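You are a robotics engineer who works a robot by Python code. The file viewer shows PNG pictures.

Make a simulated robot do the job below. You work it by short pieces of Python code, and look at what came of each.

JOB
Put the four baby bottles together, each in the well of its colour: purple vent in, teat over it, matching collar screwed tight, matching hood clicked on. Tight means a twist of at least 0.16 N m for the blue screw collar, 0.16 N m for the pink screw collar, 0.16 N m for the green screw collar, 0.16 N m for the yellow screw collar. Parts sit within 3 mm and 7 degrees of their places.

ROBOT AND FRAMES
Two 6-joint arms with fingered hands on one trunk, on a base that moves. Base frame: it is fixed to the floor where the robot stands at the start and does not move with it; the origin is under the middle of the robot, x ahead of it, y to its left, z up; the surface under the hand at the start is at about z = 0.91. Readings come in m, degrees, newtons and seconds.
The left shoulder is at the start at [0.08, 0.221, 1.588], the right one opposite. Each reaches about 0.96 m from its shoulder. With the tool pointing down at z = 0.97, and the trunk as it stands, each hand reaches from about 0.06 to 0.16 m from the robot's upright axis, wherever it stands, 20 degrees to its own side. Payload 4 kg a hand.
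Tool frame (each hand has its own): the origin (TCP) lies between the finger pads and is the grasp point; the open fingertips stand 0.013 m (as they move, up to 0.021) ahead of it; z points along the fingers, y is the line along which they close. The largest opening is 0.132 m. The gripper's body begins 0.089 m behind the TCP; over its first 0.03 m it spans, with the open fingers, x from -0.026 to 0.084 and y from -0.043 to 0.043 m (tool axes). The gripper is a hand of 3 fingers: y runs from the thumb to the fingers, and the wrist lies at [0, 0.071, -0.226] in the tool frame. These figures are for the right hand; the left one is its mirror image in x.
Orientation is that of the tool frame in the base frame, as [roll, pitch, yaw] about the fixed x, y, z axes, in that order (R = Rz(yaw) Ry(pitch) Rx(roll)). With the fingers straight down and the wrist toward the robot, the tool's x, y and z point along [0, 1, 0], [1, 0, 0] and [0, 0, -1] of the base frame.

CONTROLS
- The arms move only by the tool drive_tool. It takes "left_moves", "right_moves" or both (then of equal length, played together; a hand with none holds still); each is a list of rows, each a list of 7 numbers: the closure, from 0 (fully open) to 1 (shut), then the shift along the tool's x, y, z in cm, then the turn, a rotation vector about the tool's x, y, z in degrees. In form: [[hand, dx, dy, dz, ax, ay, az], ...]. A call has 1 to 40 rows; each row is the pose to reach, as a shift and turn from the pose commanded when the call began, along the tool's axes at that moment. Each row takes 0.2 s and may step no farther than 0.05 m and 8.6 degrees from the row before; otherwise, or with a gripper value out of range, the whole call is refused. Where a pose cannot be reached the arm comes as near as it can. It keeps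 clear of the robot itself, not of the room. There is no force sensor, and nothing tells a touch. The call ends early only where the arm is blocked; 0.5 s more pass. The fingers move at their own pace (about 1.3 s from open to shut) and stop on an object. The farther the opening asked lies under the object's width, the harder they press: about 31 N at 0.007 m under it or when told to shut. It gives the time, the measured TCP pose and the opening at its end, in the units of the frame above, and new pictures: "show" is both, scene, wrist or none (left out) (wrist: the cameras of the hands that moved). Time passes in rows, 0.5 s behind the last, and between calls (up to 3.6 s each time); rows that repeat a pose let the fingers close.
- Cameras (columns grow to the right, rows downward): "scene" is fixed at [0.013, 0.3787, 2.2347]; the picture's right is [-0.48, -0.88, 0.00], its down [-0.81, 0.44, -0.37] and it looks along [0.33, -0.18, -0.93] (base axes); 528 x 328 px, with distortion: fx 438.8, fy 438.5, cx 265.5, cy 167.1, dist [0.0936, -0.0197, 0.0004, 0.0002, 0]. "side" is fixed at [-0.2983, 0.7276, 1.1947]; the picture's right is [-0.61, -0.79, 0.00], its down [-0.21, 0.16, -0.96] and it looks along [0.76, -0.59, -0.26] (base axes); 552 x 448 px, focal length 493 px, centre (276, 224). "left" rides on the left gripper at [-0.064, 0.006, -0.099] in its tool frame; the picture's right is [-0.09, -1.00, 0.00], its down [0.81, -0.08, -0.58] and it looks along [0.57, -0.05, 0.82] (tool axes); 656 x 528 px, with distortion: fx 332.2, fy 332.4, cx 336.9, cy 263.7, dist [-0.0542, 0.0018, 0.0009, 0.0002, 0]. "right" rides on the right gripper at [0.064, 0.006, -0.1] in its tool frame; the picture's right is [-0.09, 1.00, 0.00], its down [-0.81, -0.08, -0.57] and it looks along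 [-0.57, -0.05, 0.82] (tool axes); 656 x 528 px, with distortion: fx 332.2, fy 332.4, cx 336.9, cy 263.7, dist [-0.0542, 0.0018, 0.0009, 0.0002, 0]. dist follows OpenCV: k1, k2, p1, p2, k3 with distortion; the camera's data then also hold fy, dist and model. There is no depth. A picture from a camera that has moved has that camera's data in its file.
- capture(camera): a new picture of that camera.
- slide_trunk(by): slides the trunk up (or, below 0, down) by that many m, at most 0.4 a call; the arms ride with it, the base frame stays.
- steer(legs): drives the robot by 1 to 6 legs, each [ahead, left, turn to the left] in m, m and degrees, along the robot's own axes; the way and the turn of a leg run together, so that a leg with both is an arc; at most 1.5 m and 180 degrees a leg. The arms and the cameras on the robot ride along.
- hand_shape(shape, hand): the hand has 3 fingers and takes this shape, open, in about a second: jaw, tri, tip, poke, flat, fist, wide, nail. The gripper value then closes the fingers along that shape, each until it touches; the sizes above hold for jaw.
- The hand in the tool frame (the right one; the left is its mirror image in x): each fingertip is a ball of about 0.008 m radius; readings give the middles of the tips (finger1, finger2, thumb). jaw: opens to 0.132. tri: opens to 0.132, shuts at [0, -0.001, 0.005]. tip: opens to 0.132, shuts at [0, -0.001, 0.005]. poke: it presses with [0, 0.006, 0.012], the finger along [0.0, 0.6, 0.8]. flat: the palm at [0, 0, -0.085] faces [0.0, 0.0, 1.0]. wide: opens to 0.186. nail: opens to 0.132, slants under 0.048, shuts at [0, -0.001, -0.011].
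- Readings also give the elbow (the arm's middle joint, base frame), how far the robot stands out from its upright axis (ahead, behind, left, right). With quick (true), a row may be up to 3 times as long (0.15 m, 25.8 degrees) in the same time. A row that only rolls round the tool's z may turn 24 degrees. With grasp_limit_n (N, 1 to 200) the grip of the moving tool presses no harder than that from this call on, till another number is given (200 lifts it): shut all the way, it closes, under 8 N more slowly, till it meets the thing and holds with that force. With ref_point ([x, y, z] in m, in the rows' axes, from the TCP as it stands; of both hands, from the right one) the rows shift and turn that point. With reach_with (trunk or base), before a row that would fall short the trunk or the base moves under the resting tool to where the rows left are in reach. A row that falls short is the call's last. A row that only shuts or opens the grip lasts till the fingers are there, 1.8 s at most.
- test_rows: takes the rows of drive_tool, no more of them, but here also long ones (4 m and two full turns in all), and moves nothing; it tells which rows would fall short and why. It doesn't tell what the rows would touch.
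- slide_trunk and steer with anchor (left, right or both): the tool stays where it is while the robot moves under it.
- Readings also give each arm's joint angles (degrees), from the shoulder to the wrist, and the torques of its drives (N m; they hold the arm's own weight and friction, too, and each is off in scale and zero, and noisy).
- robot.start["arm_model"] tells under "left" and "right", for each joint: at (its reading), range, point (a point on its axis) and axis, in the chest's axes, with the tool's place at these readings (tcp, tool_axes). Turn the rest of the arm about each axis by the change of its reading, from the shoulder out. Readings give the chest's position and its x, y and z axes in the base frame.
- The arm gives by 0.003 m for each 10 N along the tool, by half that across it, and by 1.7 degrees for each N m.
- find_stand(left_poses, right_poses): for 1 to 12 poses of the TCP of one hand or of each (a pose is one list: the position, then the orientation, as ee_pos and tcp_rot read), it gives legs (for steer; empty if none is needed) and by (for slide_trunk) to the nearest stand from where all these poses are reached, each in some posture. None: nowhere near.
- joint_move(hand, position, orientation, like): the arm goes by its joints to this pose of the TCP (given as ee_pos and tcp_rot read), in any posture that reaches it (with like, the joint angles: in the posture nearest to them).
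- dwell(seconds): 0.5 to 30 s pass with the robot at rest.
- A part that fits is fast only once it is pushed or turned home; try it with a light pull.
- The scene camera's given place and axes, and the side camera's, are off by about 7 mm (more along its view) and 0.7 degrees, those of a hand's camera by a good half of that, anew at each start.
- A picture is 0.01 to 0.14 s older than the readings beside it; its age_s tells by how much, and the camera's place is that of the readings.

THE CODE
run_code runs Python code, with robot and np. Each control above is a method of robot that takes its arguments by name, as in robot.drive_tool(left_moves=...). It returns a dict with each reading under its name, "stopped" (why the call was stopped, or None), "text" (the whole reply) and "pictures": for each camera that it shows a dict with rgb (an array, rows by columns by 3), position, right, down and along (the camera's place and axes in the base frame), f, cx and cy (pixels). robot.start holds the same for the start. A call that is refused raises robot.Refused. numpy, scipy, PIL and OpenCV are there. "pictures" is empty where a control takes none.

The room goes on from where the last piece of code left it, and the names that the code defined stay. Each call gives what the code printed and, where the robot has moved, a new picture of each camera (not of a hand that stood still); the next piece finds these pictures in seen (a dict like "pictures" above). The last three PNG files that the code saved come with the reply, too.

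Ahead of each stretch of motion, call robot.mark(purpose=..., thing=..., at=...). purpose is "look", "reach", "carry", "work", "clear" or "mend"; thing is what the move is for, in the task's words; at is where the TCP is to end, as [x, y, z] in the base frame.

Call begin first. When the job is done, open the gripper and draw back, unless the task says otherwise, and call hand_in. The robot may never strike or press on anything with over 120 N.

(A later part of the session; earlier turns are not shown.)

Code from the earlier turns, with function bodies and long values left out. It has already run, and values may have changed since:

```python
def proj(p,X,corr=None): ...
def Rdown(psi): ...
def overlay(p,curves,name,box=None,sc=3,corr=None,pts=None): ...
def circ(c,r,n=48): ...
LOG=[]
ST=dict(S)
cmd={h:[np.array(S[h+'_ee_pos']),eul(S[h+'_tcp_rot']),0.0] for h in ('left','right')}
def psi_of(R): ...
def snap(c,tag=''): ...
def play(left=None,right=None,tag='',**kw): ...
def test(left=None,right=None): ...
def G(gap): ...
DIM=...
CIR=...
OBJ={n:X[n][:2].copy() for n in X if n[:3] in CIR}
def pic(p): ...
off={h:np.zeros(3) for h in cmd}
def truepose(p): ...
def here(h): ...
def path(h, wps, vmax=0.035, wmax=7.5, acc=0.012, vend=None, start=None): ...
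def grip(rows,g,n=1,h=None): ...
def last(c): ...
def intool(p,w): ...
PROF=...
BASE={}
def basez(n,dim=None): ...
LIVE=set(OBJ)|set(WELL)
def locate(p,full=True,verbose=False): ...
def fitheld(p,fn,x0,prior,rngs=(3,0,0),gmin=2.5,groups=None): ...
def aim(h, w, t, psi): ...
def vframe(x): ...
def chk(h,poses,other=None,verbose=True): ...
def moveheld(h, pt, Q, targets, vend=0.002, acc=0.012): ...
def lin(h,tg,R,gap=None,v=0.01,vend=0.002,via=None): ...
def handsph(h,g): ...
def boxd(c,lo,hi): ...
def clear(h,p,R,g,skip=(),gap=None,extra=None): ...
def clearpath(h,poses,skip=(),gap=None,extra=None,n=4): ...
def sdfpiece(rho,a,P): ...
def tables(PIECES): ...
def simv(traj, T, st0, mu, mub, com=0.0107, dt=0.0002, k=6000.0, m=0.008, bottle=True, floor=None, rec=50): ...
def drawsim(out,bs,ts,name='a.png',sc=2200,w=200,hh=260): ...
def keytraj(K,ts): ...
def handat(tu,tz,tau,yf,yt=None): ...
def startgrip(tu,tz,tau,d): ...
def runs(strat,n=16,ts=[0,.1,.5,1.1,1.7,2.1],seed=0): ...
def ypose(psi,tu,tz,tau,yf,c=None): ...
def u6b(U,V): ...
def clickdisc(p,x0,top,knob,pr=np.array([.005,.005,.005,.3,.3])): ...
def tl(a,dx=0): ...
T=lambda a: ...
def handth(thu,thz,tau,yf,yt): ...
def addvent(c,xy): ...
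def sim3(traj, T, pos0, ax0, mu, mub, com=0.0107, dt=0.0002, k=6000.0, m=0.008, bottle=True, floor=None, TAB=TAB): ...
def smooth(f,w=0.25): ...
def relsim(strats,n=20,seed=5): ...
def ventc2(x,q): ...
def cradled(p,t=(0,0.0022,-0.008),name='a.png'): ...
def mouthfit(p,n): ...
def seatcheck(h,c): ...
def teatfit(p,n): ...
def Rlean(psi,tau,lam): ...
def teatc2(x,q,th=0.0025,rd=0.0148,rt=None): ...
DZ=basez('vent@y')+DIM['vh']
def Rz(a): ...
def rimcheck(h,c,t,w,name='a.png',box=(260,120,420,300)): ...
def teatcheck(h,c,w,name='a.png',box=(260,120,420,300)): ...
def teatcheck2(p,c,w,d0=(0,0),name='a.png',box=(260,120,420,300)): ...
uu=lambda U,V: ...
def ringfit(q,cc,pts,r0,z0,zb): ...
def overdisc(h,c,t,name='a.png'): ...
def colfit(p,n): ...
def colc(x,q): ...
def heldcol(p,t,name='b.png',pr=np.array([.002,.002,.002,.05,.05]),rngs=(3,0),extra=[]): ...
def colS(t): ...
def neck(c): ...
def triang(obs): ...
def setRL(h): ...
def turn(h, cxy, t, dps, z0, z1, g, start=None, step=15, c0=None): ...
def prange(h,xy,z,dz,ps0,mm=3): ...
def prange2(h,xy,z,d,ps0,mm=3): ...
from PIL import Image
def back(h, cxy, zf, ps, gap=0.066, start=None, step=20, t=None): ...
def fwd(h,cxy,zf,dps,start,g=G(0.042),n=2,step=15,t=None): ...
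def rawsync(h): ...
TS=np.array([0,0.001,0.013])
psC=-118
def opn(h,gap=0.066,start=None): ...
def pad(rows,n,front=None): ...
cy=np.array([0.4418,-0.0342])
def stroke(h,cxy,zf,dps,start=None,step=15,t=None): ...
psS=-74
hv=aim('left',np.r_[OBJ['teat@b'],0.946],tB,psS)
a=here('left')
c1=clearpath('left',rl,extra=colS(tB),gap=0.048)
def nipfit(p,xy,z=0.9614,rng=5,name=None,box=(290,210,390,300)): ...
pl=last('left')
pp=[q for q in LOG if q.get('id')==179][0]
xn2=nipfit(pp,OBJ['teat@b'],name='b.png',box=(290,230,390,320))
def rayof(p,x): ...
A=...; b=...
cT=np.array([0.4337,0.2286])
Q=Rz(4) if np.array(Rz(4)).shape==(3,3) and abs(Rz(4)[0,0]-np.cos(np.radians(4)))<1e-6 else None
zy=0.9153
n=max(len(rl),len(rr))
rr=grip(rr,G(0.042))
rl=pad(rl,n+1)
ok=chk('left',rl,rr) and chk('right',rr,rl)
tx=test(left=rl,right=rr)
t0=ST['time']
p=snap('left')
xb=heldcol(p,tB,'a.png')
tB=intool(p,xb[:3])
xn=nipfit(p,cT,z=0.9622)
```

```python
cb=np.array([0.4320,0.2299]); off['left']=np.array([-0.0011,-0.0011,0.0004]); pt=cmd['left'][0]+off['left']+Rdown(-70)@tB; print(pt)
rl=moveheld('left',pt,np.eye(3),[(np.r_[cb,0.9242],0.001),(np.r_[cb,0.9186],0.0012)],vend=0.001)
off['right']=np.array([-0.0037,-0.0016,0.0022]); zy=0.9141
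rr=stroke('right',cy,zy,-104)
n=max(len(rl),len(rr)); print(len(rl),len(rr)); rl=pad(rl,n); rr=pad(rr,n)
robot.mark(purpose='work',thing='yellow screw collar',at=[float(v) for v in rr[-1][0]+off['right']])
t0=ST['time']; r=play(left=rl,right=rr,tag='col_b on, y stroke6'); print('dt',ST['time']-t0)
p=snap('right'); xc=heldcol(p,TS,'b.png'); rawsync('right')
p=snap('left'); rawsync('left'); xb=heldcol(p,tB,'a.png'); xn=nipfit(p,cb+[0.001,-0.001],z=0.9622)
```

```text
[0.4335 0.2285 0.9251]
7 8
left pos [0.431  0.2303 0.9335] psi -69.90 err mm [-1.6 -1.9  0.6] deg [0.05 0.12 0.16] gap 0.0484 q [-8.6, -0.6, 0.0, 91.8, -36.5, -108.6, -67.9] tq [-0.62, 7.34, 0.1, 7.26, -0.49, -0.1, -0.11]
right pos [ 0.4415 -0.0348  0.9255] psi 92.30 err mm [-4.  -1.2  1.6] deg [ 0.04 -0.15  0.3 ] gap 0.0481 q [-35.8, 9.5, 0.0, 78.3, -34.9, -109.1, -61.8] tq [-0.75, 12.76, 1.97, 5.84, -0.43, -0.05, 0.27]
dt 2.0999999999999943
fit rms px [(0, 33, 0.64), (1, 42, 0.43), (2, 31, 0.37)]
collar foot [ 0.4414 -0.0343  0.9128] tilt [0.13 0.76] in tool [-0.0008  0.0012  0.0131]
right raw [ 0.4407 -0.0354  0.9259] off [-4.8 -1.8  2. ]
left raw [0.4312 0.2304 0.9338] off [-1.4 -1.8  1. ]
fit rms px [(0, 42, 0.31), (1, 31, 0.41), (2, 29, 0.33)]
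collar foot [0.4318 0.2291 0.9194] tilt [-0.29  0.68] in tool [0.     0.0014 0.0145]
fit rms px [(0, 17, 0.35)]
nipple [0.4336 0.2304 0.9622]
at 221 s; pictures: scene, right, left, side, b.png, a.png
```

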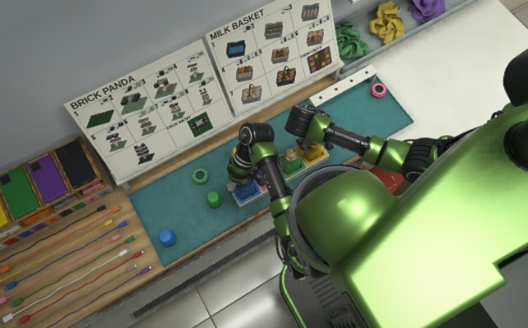

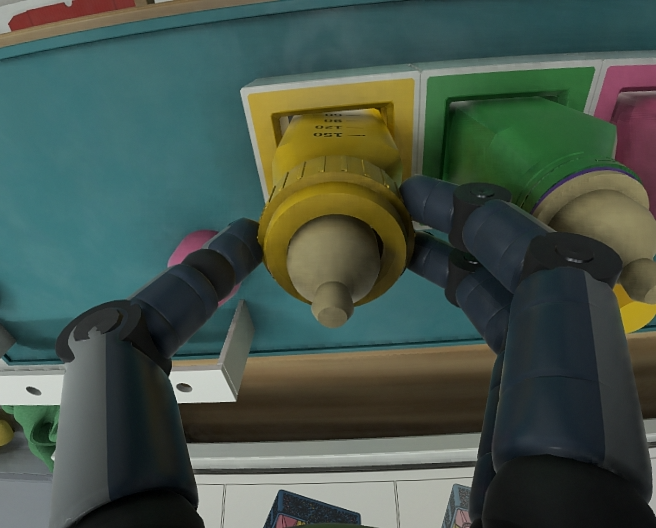

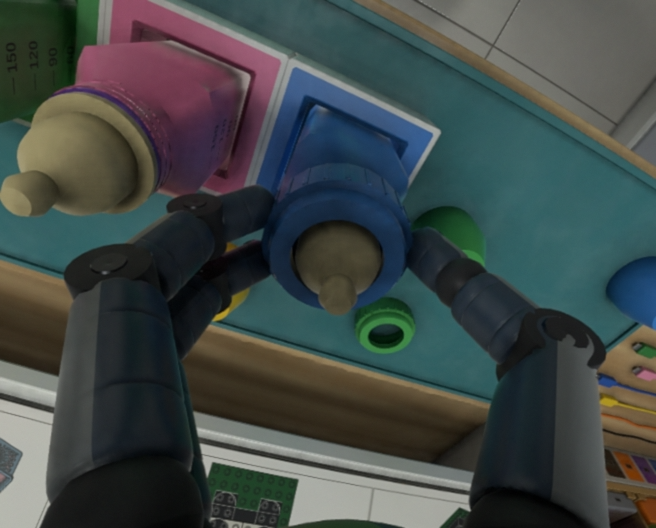

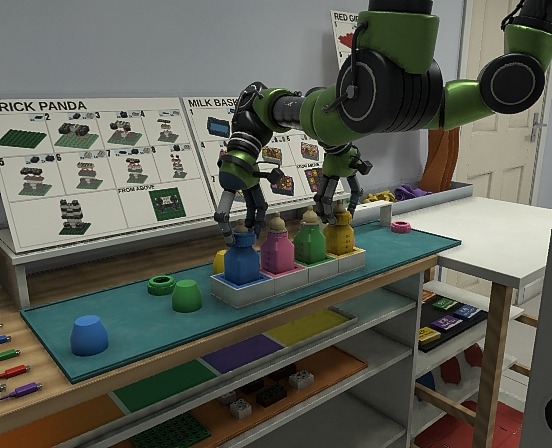

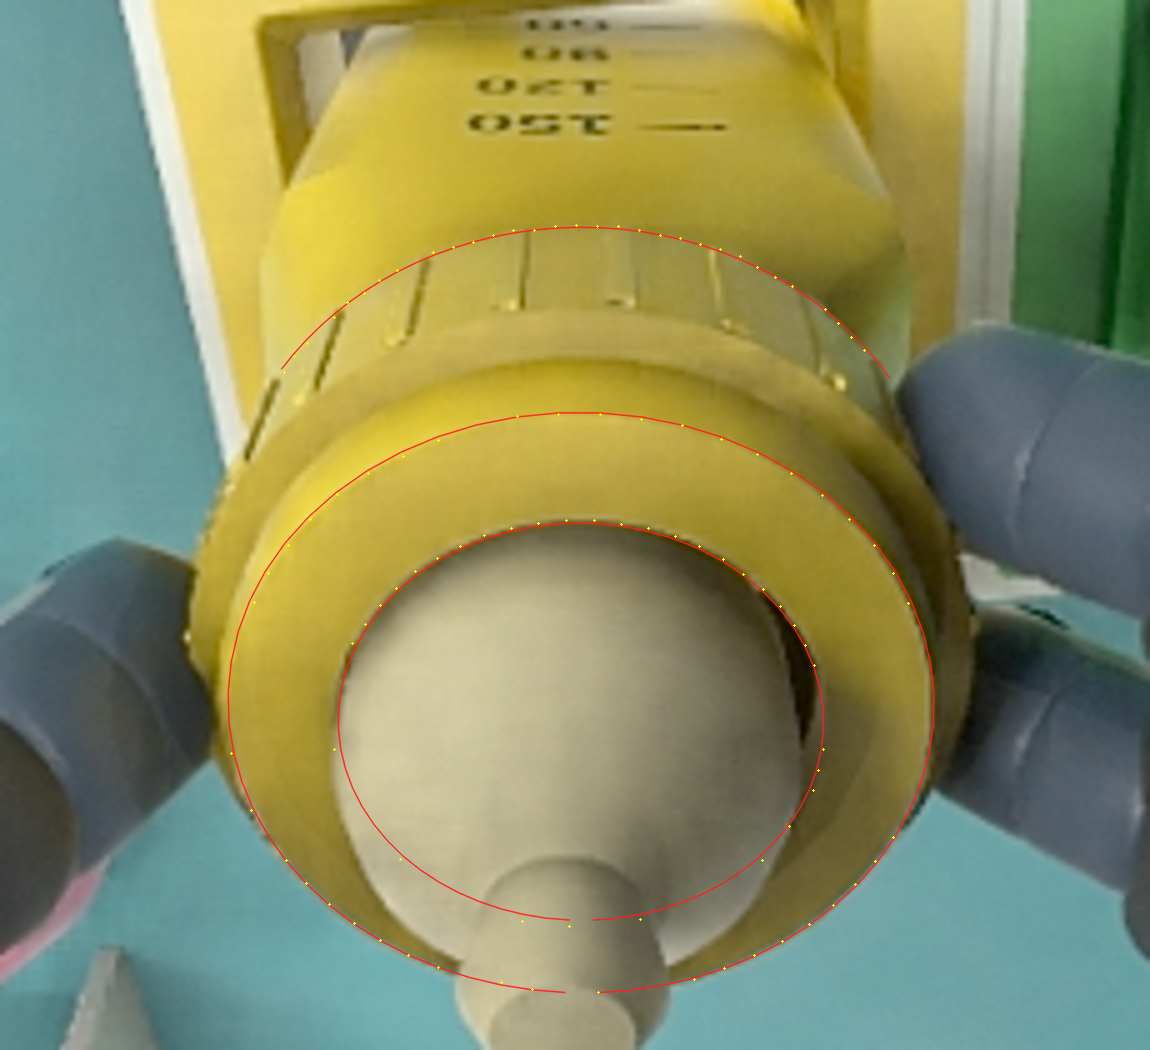

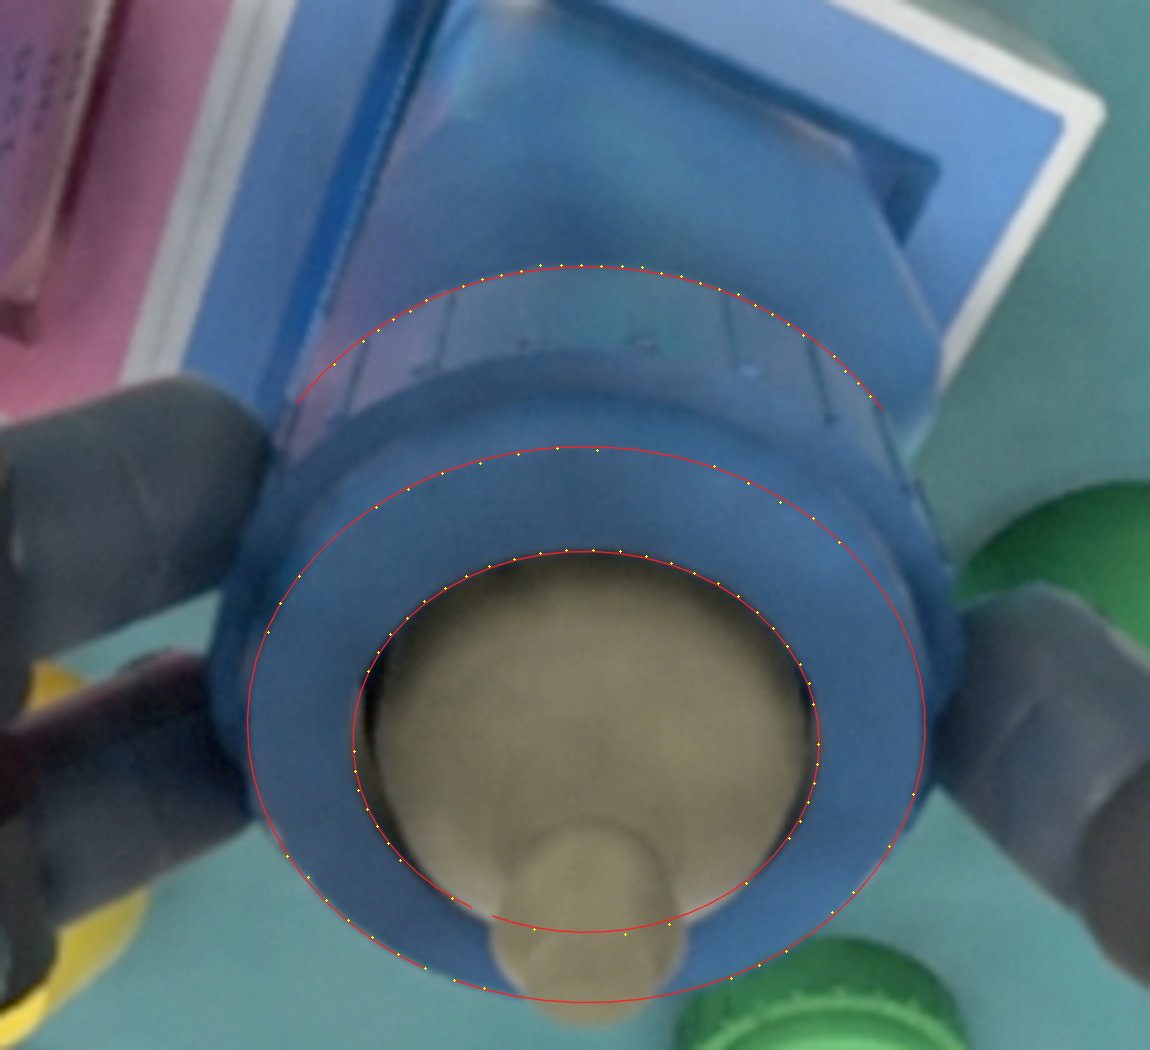

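```python
from scipy.ndimage import map_coordinates, gaussian_filter1d
def unwrap(p,x,r=0.0279,zs=np.linspace(0.0015,0.0135,13),span=55):
    q=pic(p); o,R=truepose(p); ps=psi_of(R); c=q['position']-x[:3]; a0=np.degrees(np.arctan2(c[1],c[0]))
    base=ps+90 if p['cam']=='right' else ps-90
    A=np.arange(-span,span+.01,0.25); g=q['rgb'].astype(float).mean(2); out=[]
    for z in zs:
        P=np.c_[r*np.cos(np.radians(base+A)),r*np.sin(np.radians(base+A)),np.full(len(A),z)]@vframe(x).T+x[:3]; uv=proj(q,P)
        out.append(map_coordinates(g,[uv[:,1],uv[:,0]],order=3))
    return A,np.array(out),ps
def ribphase(p,x,N=24):
    A,U,ps=unwrap(p,x); D=U-gaussian_filter1d(U,12,axis=1); e=(D**2).mean(0); e=np.sqrt(gaussian_filter1d(e,3)); e=e/gaussian_filter1d(e,40); w=np.hanning(len(A))**0.5
    z=((e-1)*w*np.exp(1j*np.radians(N*A))).sum()/w.sum(); ph=np.degrees(np.angle(z))/N
    return ph,abs(z),ps,U
def colq(p,t):
    o,R=truepose(p); import io,contextlib
    with contextlib.redirect_stdout(io.StringIO()): x,cs,E=fitheld(p,colc,np.r_[o+R@t,0,0],np.array([.002,.002,.002,.05,.05]),rngs=(3,0),groups=[[0,1],[2]],gmin=2)
    return x
ims=[]
for q in LOG:
    if q['cam']=='right' and q['id']>=174 and q.get('tag','')=='' :
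        x=colq(q,TS); ph,am,ps,U=ribphase(q,x); print(q['id'],'psi %.1f'%(ps%360),'foot %.4f'%x[2],'phase %.1f amp %.2f'%(ph,am),'world phase %.1f'%((ph+ps)%15),[round(ribphase(q,x,N)[1],2) for N in (20,22,24,26)])
        U=(U-gaussian_filter1d(U,30,axis=1))*6+128; ims.append(np.repeat(np.clip(U,0,255),4,0)); ims.append(np.zeros((4,U.shape[1])))
im=np.vstack(ims).astype(np.uint8); Image.fromarray(im).resize((im.shape[1]*2,im.shape[0]*2)).save('a.png')
```

```text
174 psi 104.0 foot 0.9188 phase -2.5 amp 0.33 world phase 11.5 [np.float64(0.08), np.float64(0.15), np.float64(0.33), np.float64(0.42)]
175 psi 196.1 foot 0.9184 phase -2.2 amp 0.28 world phase 13.9 [np.float64(0.05), np.float64(0.08), np.float64(0.28), np.float64(0.39)]
177 psi 91.9 foot 0.9173 phase -0.0 amp 0.27 world phase 1.9 [np.float64(0.08), np.float64(0.06), np.float64(0.27), np.float64(0.42)]
180 psi 91.9 foot 0.9191 phase -0.3 amp 0.28 world phase 1.6 [np.float64(0.06), np.float64(0.08), np.float64(0.28), np.float64(0.42)]
181 psi 91.9 foot 0.9162 phase 0.9 amp 0.27 world phase 2.7 [np.float64(0.07), np.float64(0.1), np.float64(0.27), np.float64(0.4)]
183 psi 196.1 foot 0.9162 phase 4.2 amp 0.28 world phase 5.3 [np.float64(0.08), np.float64(0.09), np.float64(0.28), np.float64(0.39)]
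185 psi 196.0 foot 0.9154 phase 6.6 amp 0.25 world phase 7.5 [np.float64(0.07), np.float64(0.1), np.float64(0.25), np.float64(0.4)]
187 psi 196.0 foot 0.9139 phase -6.6 amp 0.33 world phase 9.4 [np.float64(0.05), np.float64(0.18), np.float64(0.33), np.float64(0.39)]
189 psi 92.2 foot 0.9128 phase 2.9 amp 0.31 world phase 5.1 [np.float64(0.1), np.float64(0.1), np.float64(0.31), np.float64(0.44)]
at 221 s; pictures: a.png
```

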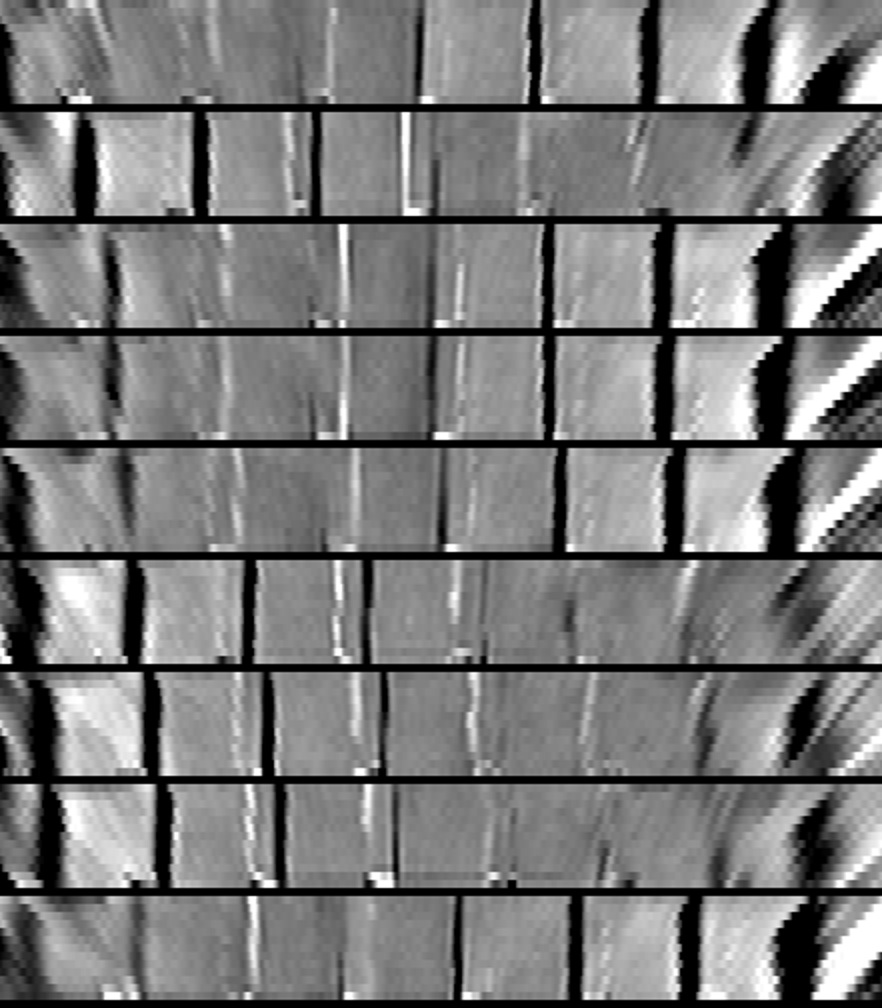

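```python
s=cmd['right']; rr=[(s[0],s[1],G(0.040))]
w=s[0]+off['right']+Rdown(92)@TS
rr+=turn('right',w[:2],TS,-5.5,w[2],w[2],G(0.040),start=rr[-1],step=2)
tx=test(right=rr); print(tx); assert 'every row' in tx
robot.mark(purpose='work',thing='yellow screw collar',at=[float(v) for v in here('right')])
r=play(right=rr,tag='y tighten',grasp_limit_n=16)
print(ST['right_fingertips'])
p=snap('right'); xc=heldcol(p,TS,'b.png'); rawsync('right'); ph,am,ps,U=ribphase(p,xc); print('phase %.1f psi %.2f'%(ph,ps))
ims=[]
for q in [q for q in LOG if q['cam']=='right' and q.get('tag','')==''][-3:]:
    A,U,ps=unwrap(q,colq(q,TS)); U=(U-gaussian_filter1d(U,30,axis=1))*6+128; ims.append(np.repeat(np.clip(U,0,255),4,0)); ims.append(np.zeros((4,U.shape[1])))
im=np.vstack(ims).astype(np.uint8); Image.fromarray(im).resize((im.shape[1]*2,im.shape[0]*2)).save('a.png')
```

```text
every row is in reach
right fingertips at the last pose, as now bent (base frame): [[0.432, -0.004, 0.921], [0.456, -0.004, 0.921], [0.44, -0.069, 0.922]]
right pos [ 0.4406 -0.0364  0.9254] psi 87.60 err mm [-4.8 -2.8  1.5] deg [0.05 0.19 1.1 ] gap 0.0474 q [-35.2, 10.4, 0.0, 77.1, -33.2, -111.3, -58.0] tq [0.84, 13.04, 1.8, 6.67, -0.44, -0.13, 0.84]
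[[0.0115, 0.0311, 0.0049], [-0.0125, 0.0325, 0.0054], [0.0008, -0.0321, 0.0037]]
fit rms px [(0, 39, 0.57), (1, 42, 0.4), (2, 32, 0.32)]
collar foot [ 0.4422 -0.0348  0.9132] tilt [-0.12  0.68] in tool [-0.0012  0.0015  0.0129]
right raw [ 0.441  -0.0362  0.9261] off [-4.5 -2.6  2.2]
phase 7.4 psi 87.54
at 222 s; pictures: scene, right, side, b.png, a.png
```

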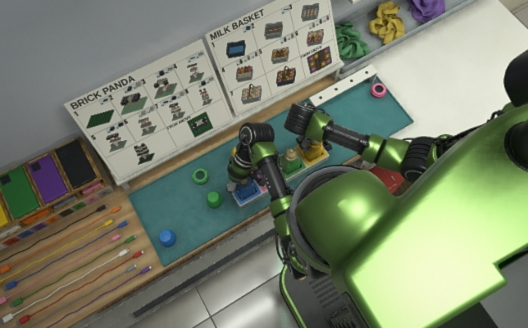

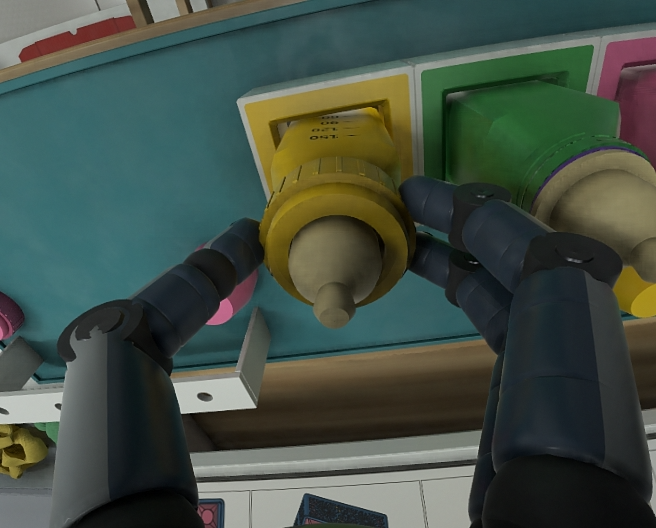

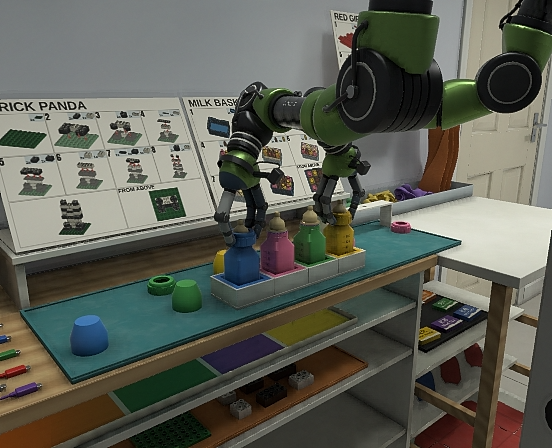

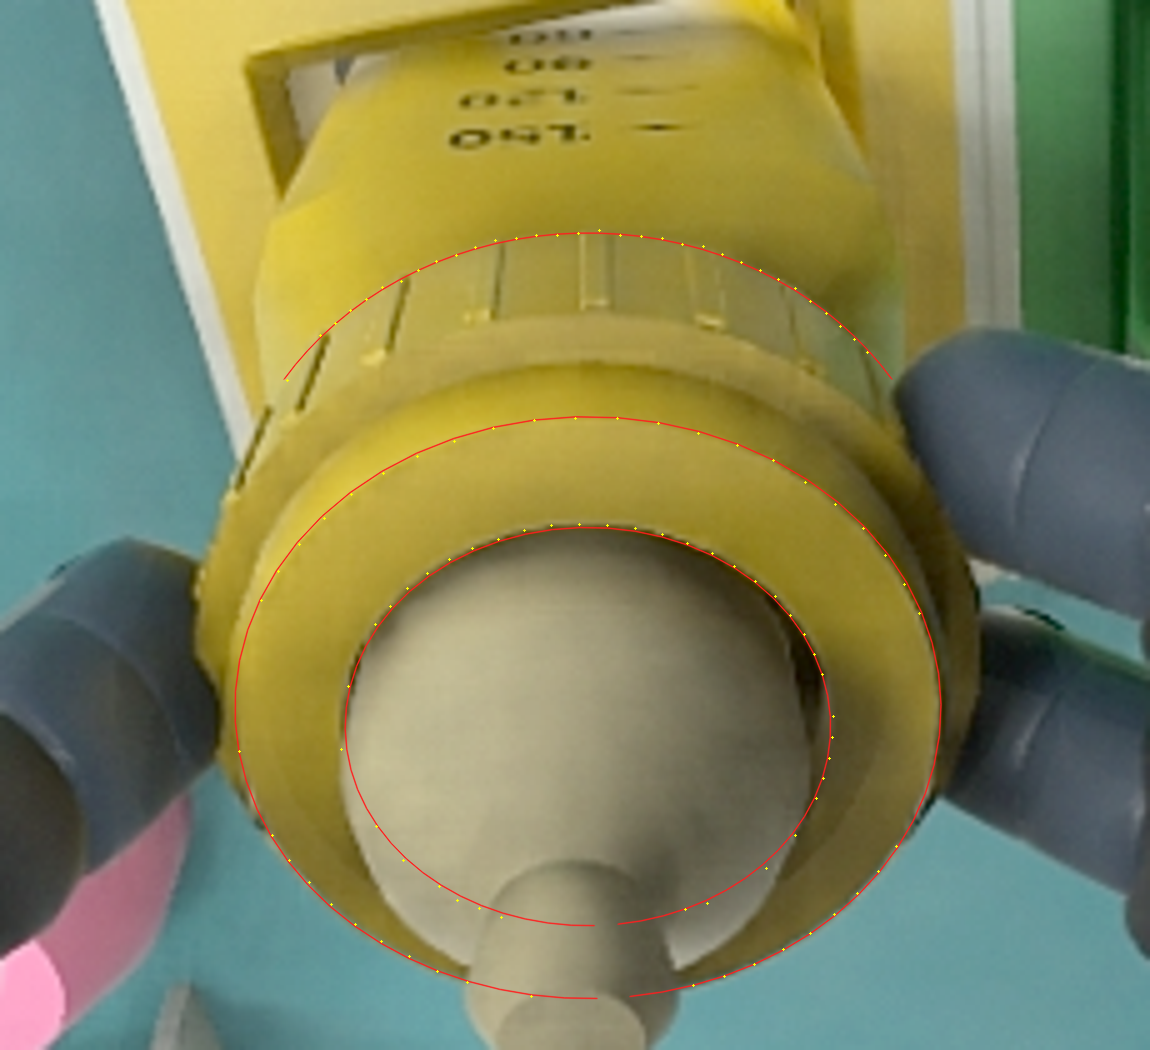

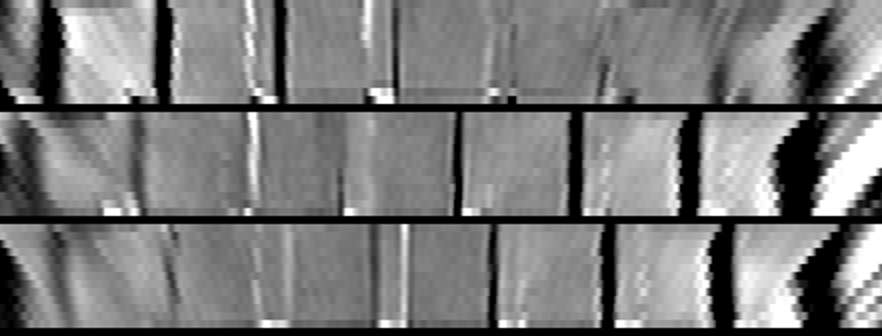

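```python
ZSEAT=0.9129
c=np.r_[OBJ['col_p'],DIM['Z0']]; cand=[]
for q in LOG:
    if q['cam'] in ('right','left'):
        qq=pic(q); d=c-qq['position']
        if d@np.array(qq['along'])<0.05: continue
        uv=proj(qq,c[None])[0]
        if 40<uv[0]<620 and 40<uv[1]<490 and (d@np.array(qq['along']))/np.linalg.norm(d)>0.6: cand.append((round(float(np.linalg.norm(d)),3),q['id'],np.round(uv)))
print(sorted(cand,key=lambda a:a[0])[:12])
ims=[]
for d_,i,uv in sorted(cand,key=lambda a:a[0])[:2]:
    q=[q for q in LOG if q.get('id')==i and q['cam'] in ('left','right')][0]
    cs=[np.array([[0.45,y,DIM['Z0']+.003],[0.62,y,DIM['Z0']+.003]]) for y in (-0.42,-0.44,-0.46)]; cs=[np.linspace(a[0],a[1],10) for a in cs]
    overlay(pic(q),cs+[circ(c,0.0275,40)],'a.png' if not ims else 'b.png',None,1.6); ims.append(1)
```

```text
[(0.18, 105, array([185., 133.])), (0.209, 106, array([212., 131.])), (0.209, 107, array([210., 131.])), (0.212, 104, array([213., 115.])), (0.245, 11, array([ 51., 202.])), (0.245, 28, array([ 55., 199.])), (0.273, 55, array([195., 185.])), (0.274, 56, array([195., 185.])), (0.32, 8, array([125., 128.])), (0.389, 5, array([166., 107.])), (0.554, 14, array([367., 468.])), (0.567, 24, array([258., 452.]))]
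at 222 s; pictures: a.png, b.png
```

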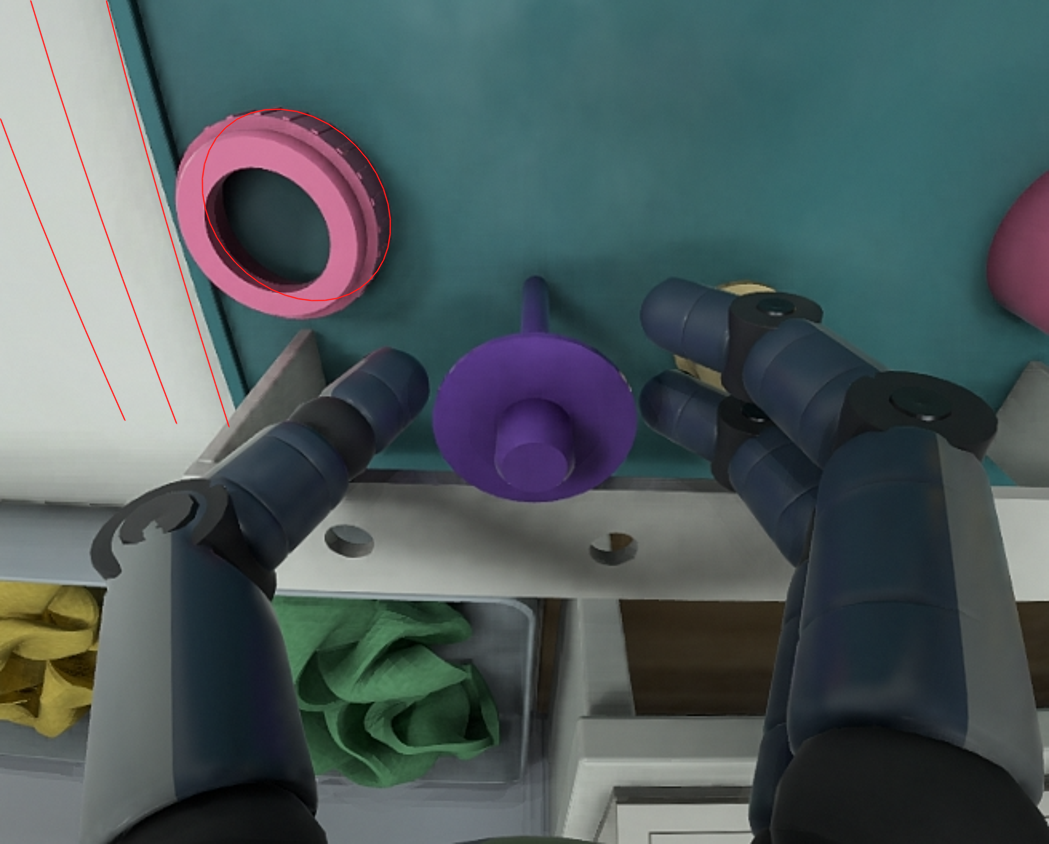

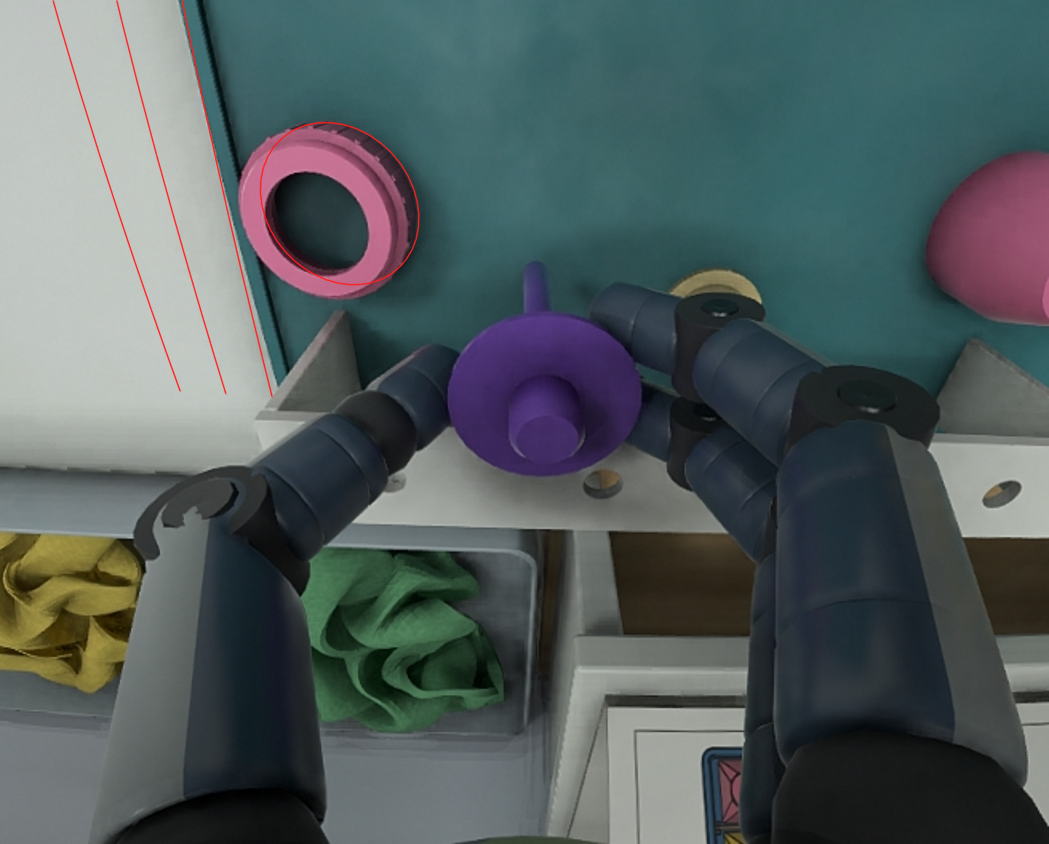

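```python
PITCH=0.0038
PROF['asm']=[(0,0.0279),(0.0138,0.0279),(0.0139,0.025),(0.0208,0.024),(0.0209,0.0155),(0.03,0.012),(0.036,0.008),(0.049,0.0075)]
DIM['as']=ZSEAT-DIM['Z0']
OBJ['asm@y']=np.array([0.4418,-0.0343]); BASE['asm@y']=('as',); print(basez('asm@y')); LIVE.add('asm@y')
def rimclear(h,rows):
    m=9
    for p,R,g in rows:
        S=handsph(h,g); c=p+off[h]+S[:,:3]@R.T; m=min(m,(boxd(c,[0.3,-0.4205,0.8],[0.63,-0.4135,DIM['Z0']+0.0035])-S[:,3]).min())
    return round(1e3*m,1)
off['right']=np.array([-0.0037,-0.0016,0.0022])
psP=132; TP=np.array([0,0.001,0.0162]); gP=aim('right',np.r_[OBJ['col_p'],DIM['Z0']],TP,psP); a=here('right')
o1=opn('right')
rr=o1+path('right',[(a+[0,0,0.075],92,0.066,0.03,0.028),(np.r_[gP[:2]+[-0.03,0.04],0.975],psP,0.064,0.08,0.04),(gP+[0,0,0.04],psP,0.064,0,0.028)],start=o1[-1])
sv=cmd['right']; cmd['right']=list(o1[-1]); clearpath('right',rr); cmd['right']=list(rr[-1]); r2=lin('right',gP,Rdown(psP),v=0.007); clearpath('right',r2,skip=('col_p',)); chk('right',r2); print('rim',rimclear('right',r2)); cmd['right']=sv
off['left']=np.array([-0.0012,-0.0012,0.0005]); cb=np.array([0.4321,0.2296]); tB=np.array([0,0.0014,0.0146])
rl=[tuple(cmd['left'])]; w=here('left')+Rdown(-70)@tB; print(w)
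rl+=turn('left',cb,tB,-97,w[2]-0.0005,0.9172,G(0.042),c0=w[:2]); rl+=opn('left',start=rl[-1])*4; rl+=back('left',cb,0.9184,-67,start=rl[-1],step=16)
n=max(len(rl),len(rr)); print(len(rl),len(rr)); rl=pad(rl,n); rr=pad(rr,n); rl=grip(rl,G(0.042)); rr=pad(rr,n+1)
clearpath('left',rl,skip=('obs@b',)); chk('left',rl,rr); chk('right',rr,rl); print(test(left=rl,right=rr))
```

```text
0.9129
clear mm [('asm@y', 5.9), ('teat@g', 9.9), ('obs@y', 11.5), ('obs@g', 13.7)]
clear mm [('mat', 3.2), ('rack', 18.5), ('shelf', 121.6), ('hood_p', 159.5)]
right 6 rows; joint margin 42 at 0 arm gap 0.292 q end [  14.   15.    0.   52.  -36.  -38. -123.]
rim -0.2
[0.4319 0.2297 0.9188]
21 19
clear mm [('teat@p', 10.5), ('obs@p', 14.7), ('wells', 70.9), ('hood_g', 78.6)]
left 22 rows; joint margin 6 at 20 arm gap 0.025 q end [  -8.    1.    0.   89.  -36. -109.  -65.]
right 22 rows; joint margin -1 at 4 arm gap 0.025 q end [  14.   12.    0.   65.  -30.  -46. -131.]
right hand would fall short: row 4, 5 (row 4: joint 5 at its end (1 is at the shoulder); short by 0.014 m and 1.0 degrees; another posture of the arm reaches the last pose; with reach_with the robot looks for a place from which the rows are in reach)
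left fingertips at the last pose, as now bent (base frame): [[0.434, 0.197, 0.926], [0.456, 0.206, 0.926], [0.42, 0.26, 0.927]]
right fingertips at the last pose, as now bent (base frame): [[0.512, -0.367, 0.86], [0.529, -0.35, 0.86], [0.563, -0.406, 0.861]]
at 222 s; pictures: scene, side
```

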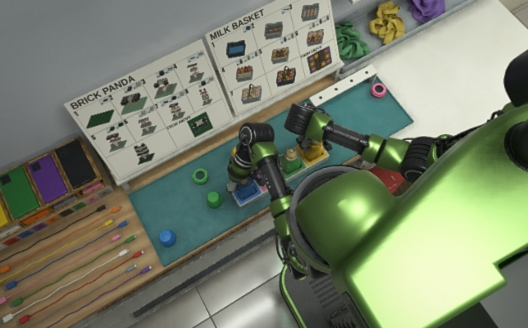

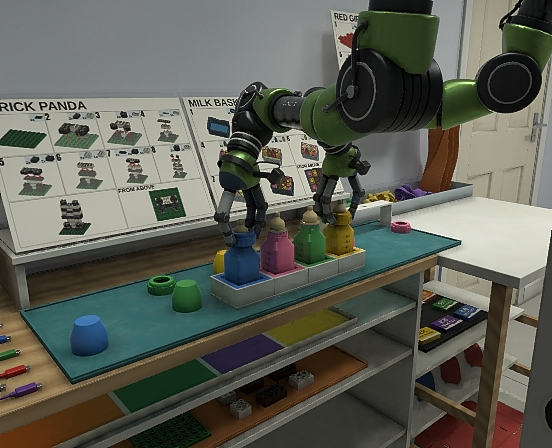

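```python
for ps in (132,138,144,150):
    g_=aim('right',np.r_[OBJ['col_p'],DIM['Z0']],TP,ps); row=[(g_-off['right'],Rdown(ps),G(0.064))]
    print(ps,rimclear('right',row),rimclear('right',[(row[0][0],row[0][1],G(0.048))]),round(1e3*clear('right',g_,Rdown(ps),G(0.064),('col_p',))['rack'],1))
psP=142; gP=aim('right',np.r_[OBJ['col_p'],DIM['Z0']],TP,psP)
rr=o1+path('right',[(a+[0,0,0.075],114,0.066,0.03,0.028),(np.r_[gP[:2]+[-0.03,0.04],0.975],psP,0.064,0.08,0.04),(gP+[0,0,0.04],psP,0.064,0,0.028)],start=o1[-1])
sv=cmd['right']; cmd['right']=list(o1[-1]); clearpath('right',rr); cmd['right']=list(rr[-1]); r2=lin('right',gP,Rdown(psP),v=0.007); clearpath('right',r2,skip=('col_p',)); chk('right',r2); print('rim',rimclear('right',r2)); cmd['right']=sv
print(test(right=rr+r2))
print(len(rr)); rr=pad(rr,len(rl)); chk('left',rl,rr); chk('right',rr,rl); print(test(left=rl,right=rr))
```

```text
132 -0.2 2.1 18.7
138 0.6 3.8 14.7
144 2.5 6.0 10.8
150 5.2 8.5 7.0
clear mm [('asm@y', 5.9), ('rack', 8.5), ('teat@g', 9.9), ('obs@y', 11.5)]
clear mm [('mat', 3.2), ('rack', 12.0), ('shelf', 118.7), ('hood_p', 165.2)]
right 6 rows; joint margin 27 at 0 arm gap 0.292 q end [  16.   14.    0.   54.  -27.  -33. -139.]
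rim 1.7
every row is in reach
right fingertips at the last pose, as now bent (base frame): [[0.51, -0.372, 0.82], [0.524, -0.353, 0.82], [0.567, -0.402, 0.821]]
21
left 22 rows; joint margin 6 at 20 arm gap 0.024 q end [  -8.    1.    0.   89.  -36. -109.  -65.]
right 22 rows; joint margin 4 at 0 arm gap 0.024 q end [  16.   10.    0.   66.  -22.  -41. -145.]
every row is in reach
left fingertips at the last pose, as now bent (base frame): [[0.434, 0.197, 0.926], [0.456, 0.206, 0.926], [0.42, 0.26, 0.927]]
right fingertips at the last pose, as now bent (base frame): [[0.51, -0.373, 0.86], [0.524, -0.353, 0.86], [0.567, -0.402, 0.861]]
at 222 s; pictures: scene, side
```

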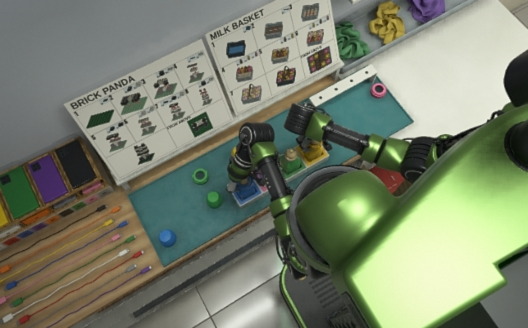

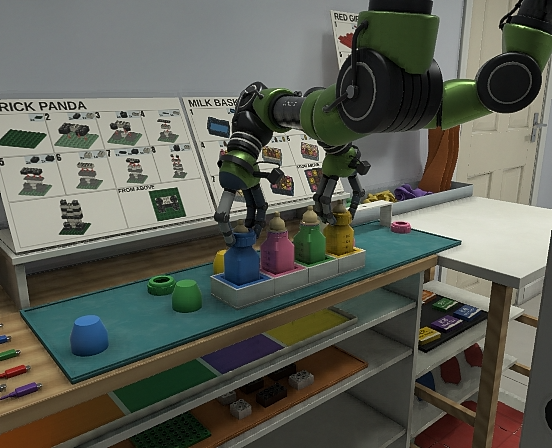

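```python
rr=o1+path('right',[(a+[0,0,0.075],114,0.066,0.03,0.03),(np.r_[gP[:2]+[-0.035,0.0],0.975],psP,0.064,0.07,0.04),(gP+[0,0,0.04],psP,0.064,0,0.03)],start=o1[-1])
sv=cmd['right']; cmd['right']=list(o1[-1]); c1=clearpath('right',rr); cmd['right']=sv; print(len(rr)); assert c1>0.004 and len(rr)<=len(rl)
rr=pad(rr,len(rl)); assert 'every row' in test(left=rl,right=rr)
robot.mark(purpose='work',thing='blue screw collar',at=[float(v) for v in rl[-1][0]+off['left']])
t0=ST['time']; r=play(left=rl,right=rr,tag='b stroke1, to col_p',grasp_limit_n=10); print('dt',ST['time']-t0)
p=snap('left'); rawsync('left'); xb=heldcol(p,TS,'a.png'); print('phase',ribphase(p,xb)[:3])
p=snap('right'); locate(p,False); wp=colfit(p,'col_p')
```

```text
clear mm [('asm@y', 5.9), ('teat@g', 9.9), ('obs@y', 11.5), ('rack', 12.5)]
21
left pos [0.4321 0.2307 0.9311] psi -67.10 err mm [-0.8 -1.   0.2] deg [ 0.24  0.2  -0.1 ] gap 0.0488 q [-8.4, 0.1, 0.0, 90.6, -35.8, -109.9, -65.3] tq [-0.02, 6.65, 0.52, 8.14, -0.53, -0.18, -0.16]
right pos [ 0.5415 -0.3844  0.8644] psi 142.00 err mm [-4.  -4.1  1.5] deg [ 0.1 -0.1  0. ] gap 0.0648 q [16.3, 8.8, 0.0, 68.8, -21.1, -41.4, -147.0] tq [-0.32, 12.1, 2.31, 7.43, -0.09, 0.56, 0.02]
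dt 6.799999999999983
left raw [0.4317 0.2307 0.9317] off [-1.2 -1.   0.8]
fit rms px [(0, 34, 0.34), (1, 29, 0.43), (2, 32, 0.33)]
collar foot [0.4323 0.229  0.9185] tilt [-0.29  0.52] in tool [-0.0002  0.0017  0.0131]
phase (np.float64(2.828343641706159), np.float64(0.18376657931833584), np.float64(-67.0875462592456))
Traceback (most recent call last):
  File "code23", line 72, in locate
    findall([i],rng=rng); ns=[n for j,n in EDG if j==i]
    ~~~~~~~^^^^^^^^^^^^^
  File "code35", line 5, in findall
    def findall(ids,names=None,rng=8,skip=()): _findall(ids,names or sorted(n for n in LIVE if n[:3]!='obs'),rng,skip)
                                               ~~~~~~~~^^^^^^^^^^^^^^^^^^^^^^^^^^^^^^^^^^^^^^^^^^^^^^^^^^^^^^^^^^^^^^^
  File "code23", line 64, in findall
    d=detect(LOG[i],curves_of(n),rng,own=n)
                    ~~~~~~~~~^^^
  File "code23", line 13, in curves_of
    return [circ([xy[0],xy[1],basez(n,dim)+dim[a]],dim[b],60)[:-1] for a,b in CIR[n[:3]]]
                                                                              ~~~^^^^^^^
KeyError: 'asm'
at 229 s; pictures: scene, right, side, a.png
```

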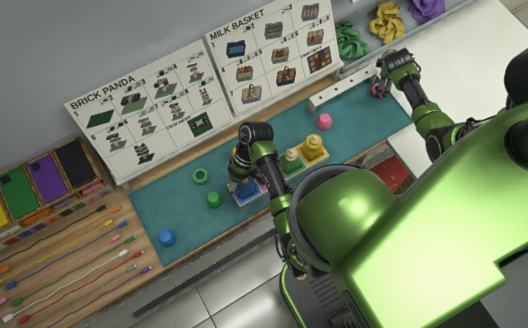

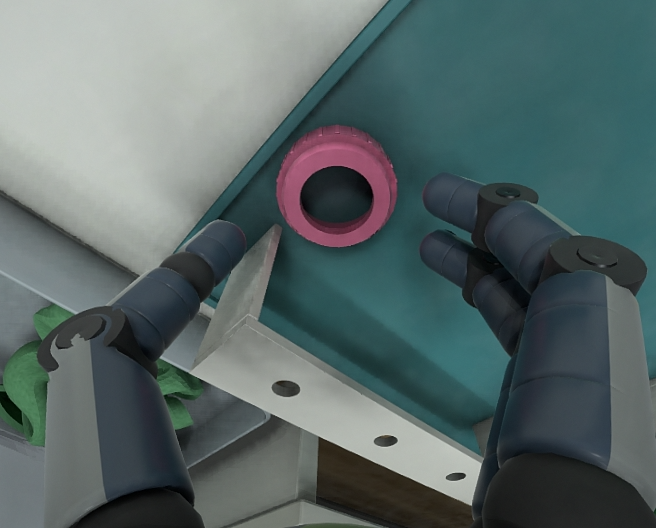

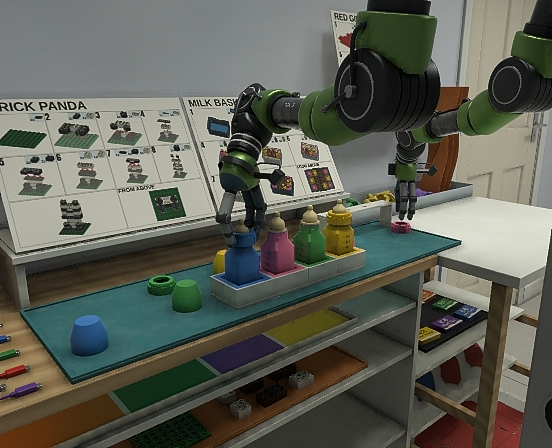

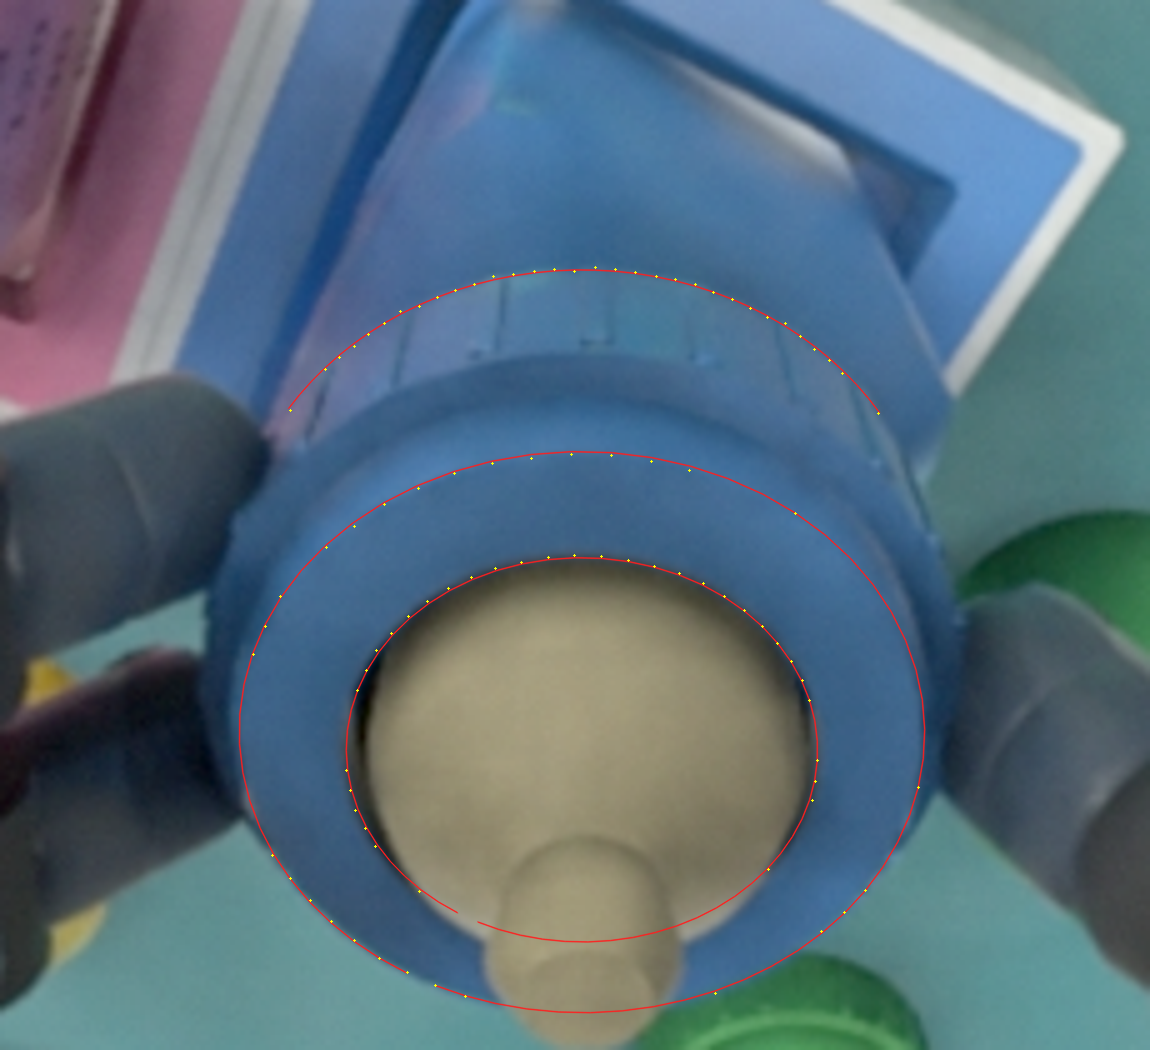

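```python
CIR['asm']=CIR['col']
p=last('right'); locate(p,False); wp=colfit(p,'col_p')
gP=aim('right',np.r_[wp[:2],DIM['Z0']],TP,psP); print(gP-here('right'))
def cycle(h,cxy,zf,ps_hi,dps,start=None,close=True):
    # stroke from the gripped start, open, swing back
    rows=stroke(h,cxy,zf,dps,start=start); rows+=opn(h,start=rows[-1])*4; rows+=back(h,cxy,zf+PITCH*dps/360,ps_hi,start=rows[-1],step=16)
    return rows
off['left']=np.array([-0.0012,-0.0011,0.0006]); TS=np.array([0,0.0013,0.013]); zb=0.9184
rl=cycle('left',cb,zb,-67,-101)
rr=lin('right',gP+[0,0.0004,0],Rdown(psP),v=0.004,via=0.5)
print(len(rl),len(rr),rimclear('right',rr)); n=len(rl); rr=pad(rr,n); print(test(left=rl,right=rr))
```

```text
pic 193 PC [-0.3  0.7 -0.2] [-0.08 -0.01 -0.07] used ['col_p', 'hole2', 'hole3', 'hole4'] dropped []
right true [ 0.5414 -0.3829  0.8649] off mm [-4.1 -2.5  2. ] rot [ 0.03 -0.13 -0.05]
col_p seen at [ 0.541  -0.3813] pts [59, 46] rms 0.33 map [ 0.541  -0.3813]
[ 0.0004  0.0009 -0.0398]
20 11 2.0
every row is in reach
left fingertips at the last pose, as now bent (base frame): [[0.434, 0.196, 0.925], [0.456, 0.205, 0.925], [0.42, 0.26, 0.926]]
right fingertips at the last pose, as now bent (base frame): [[0.503, -0.366, 0.82], [0.518, -0.347, 0.819], [0.575, -0.407, 0.821]]
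at 229 s; pictures: scene, side
```

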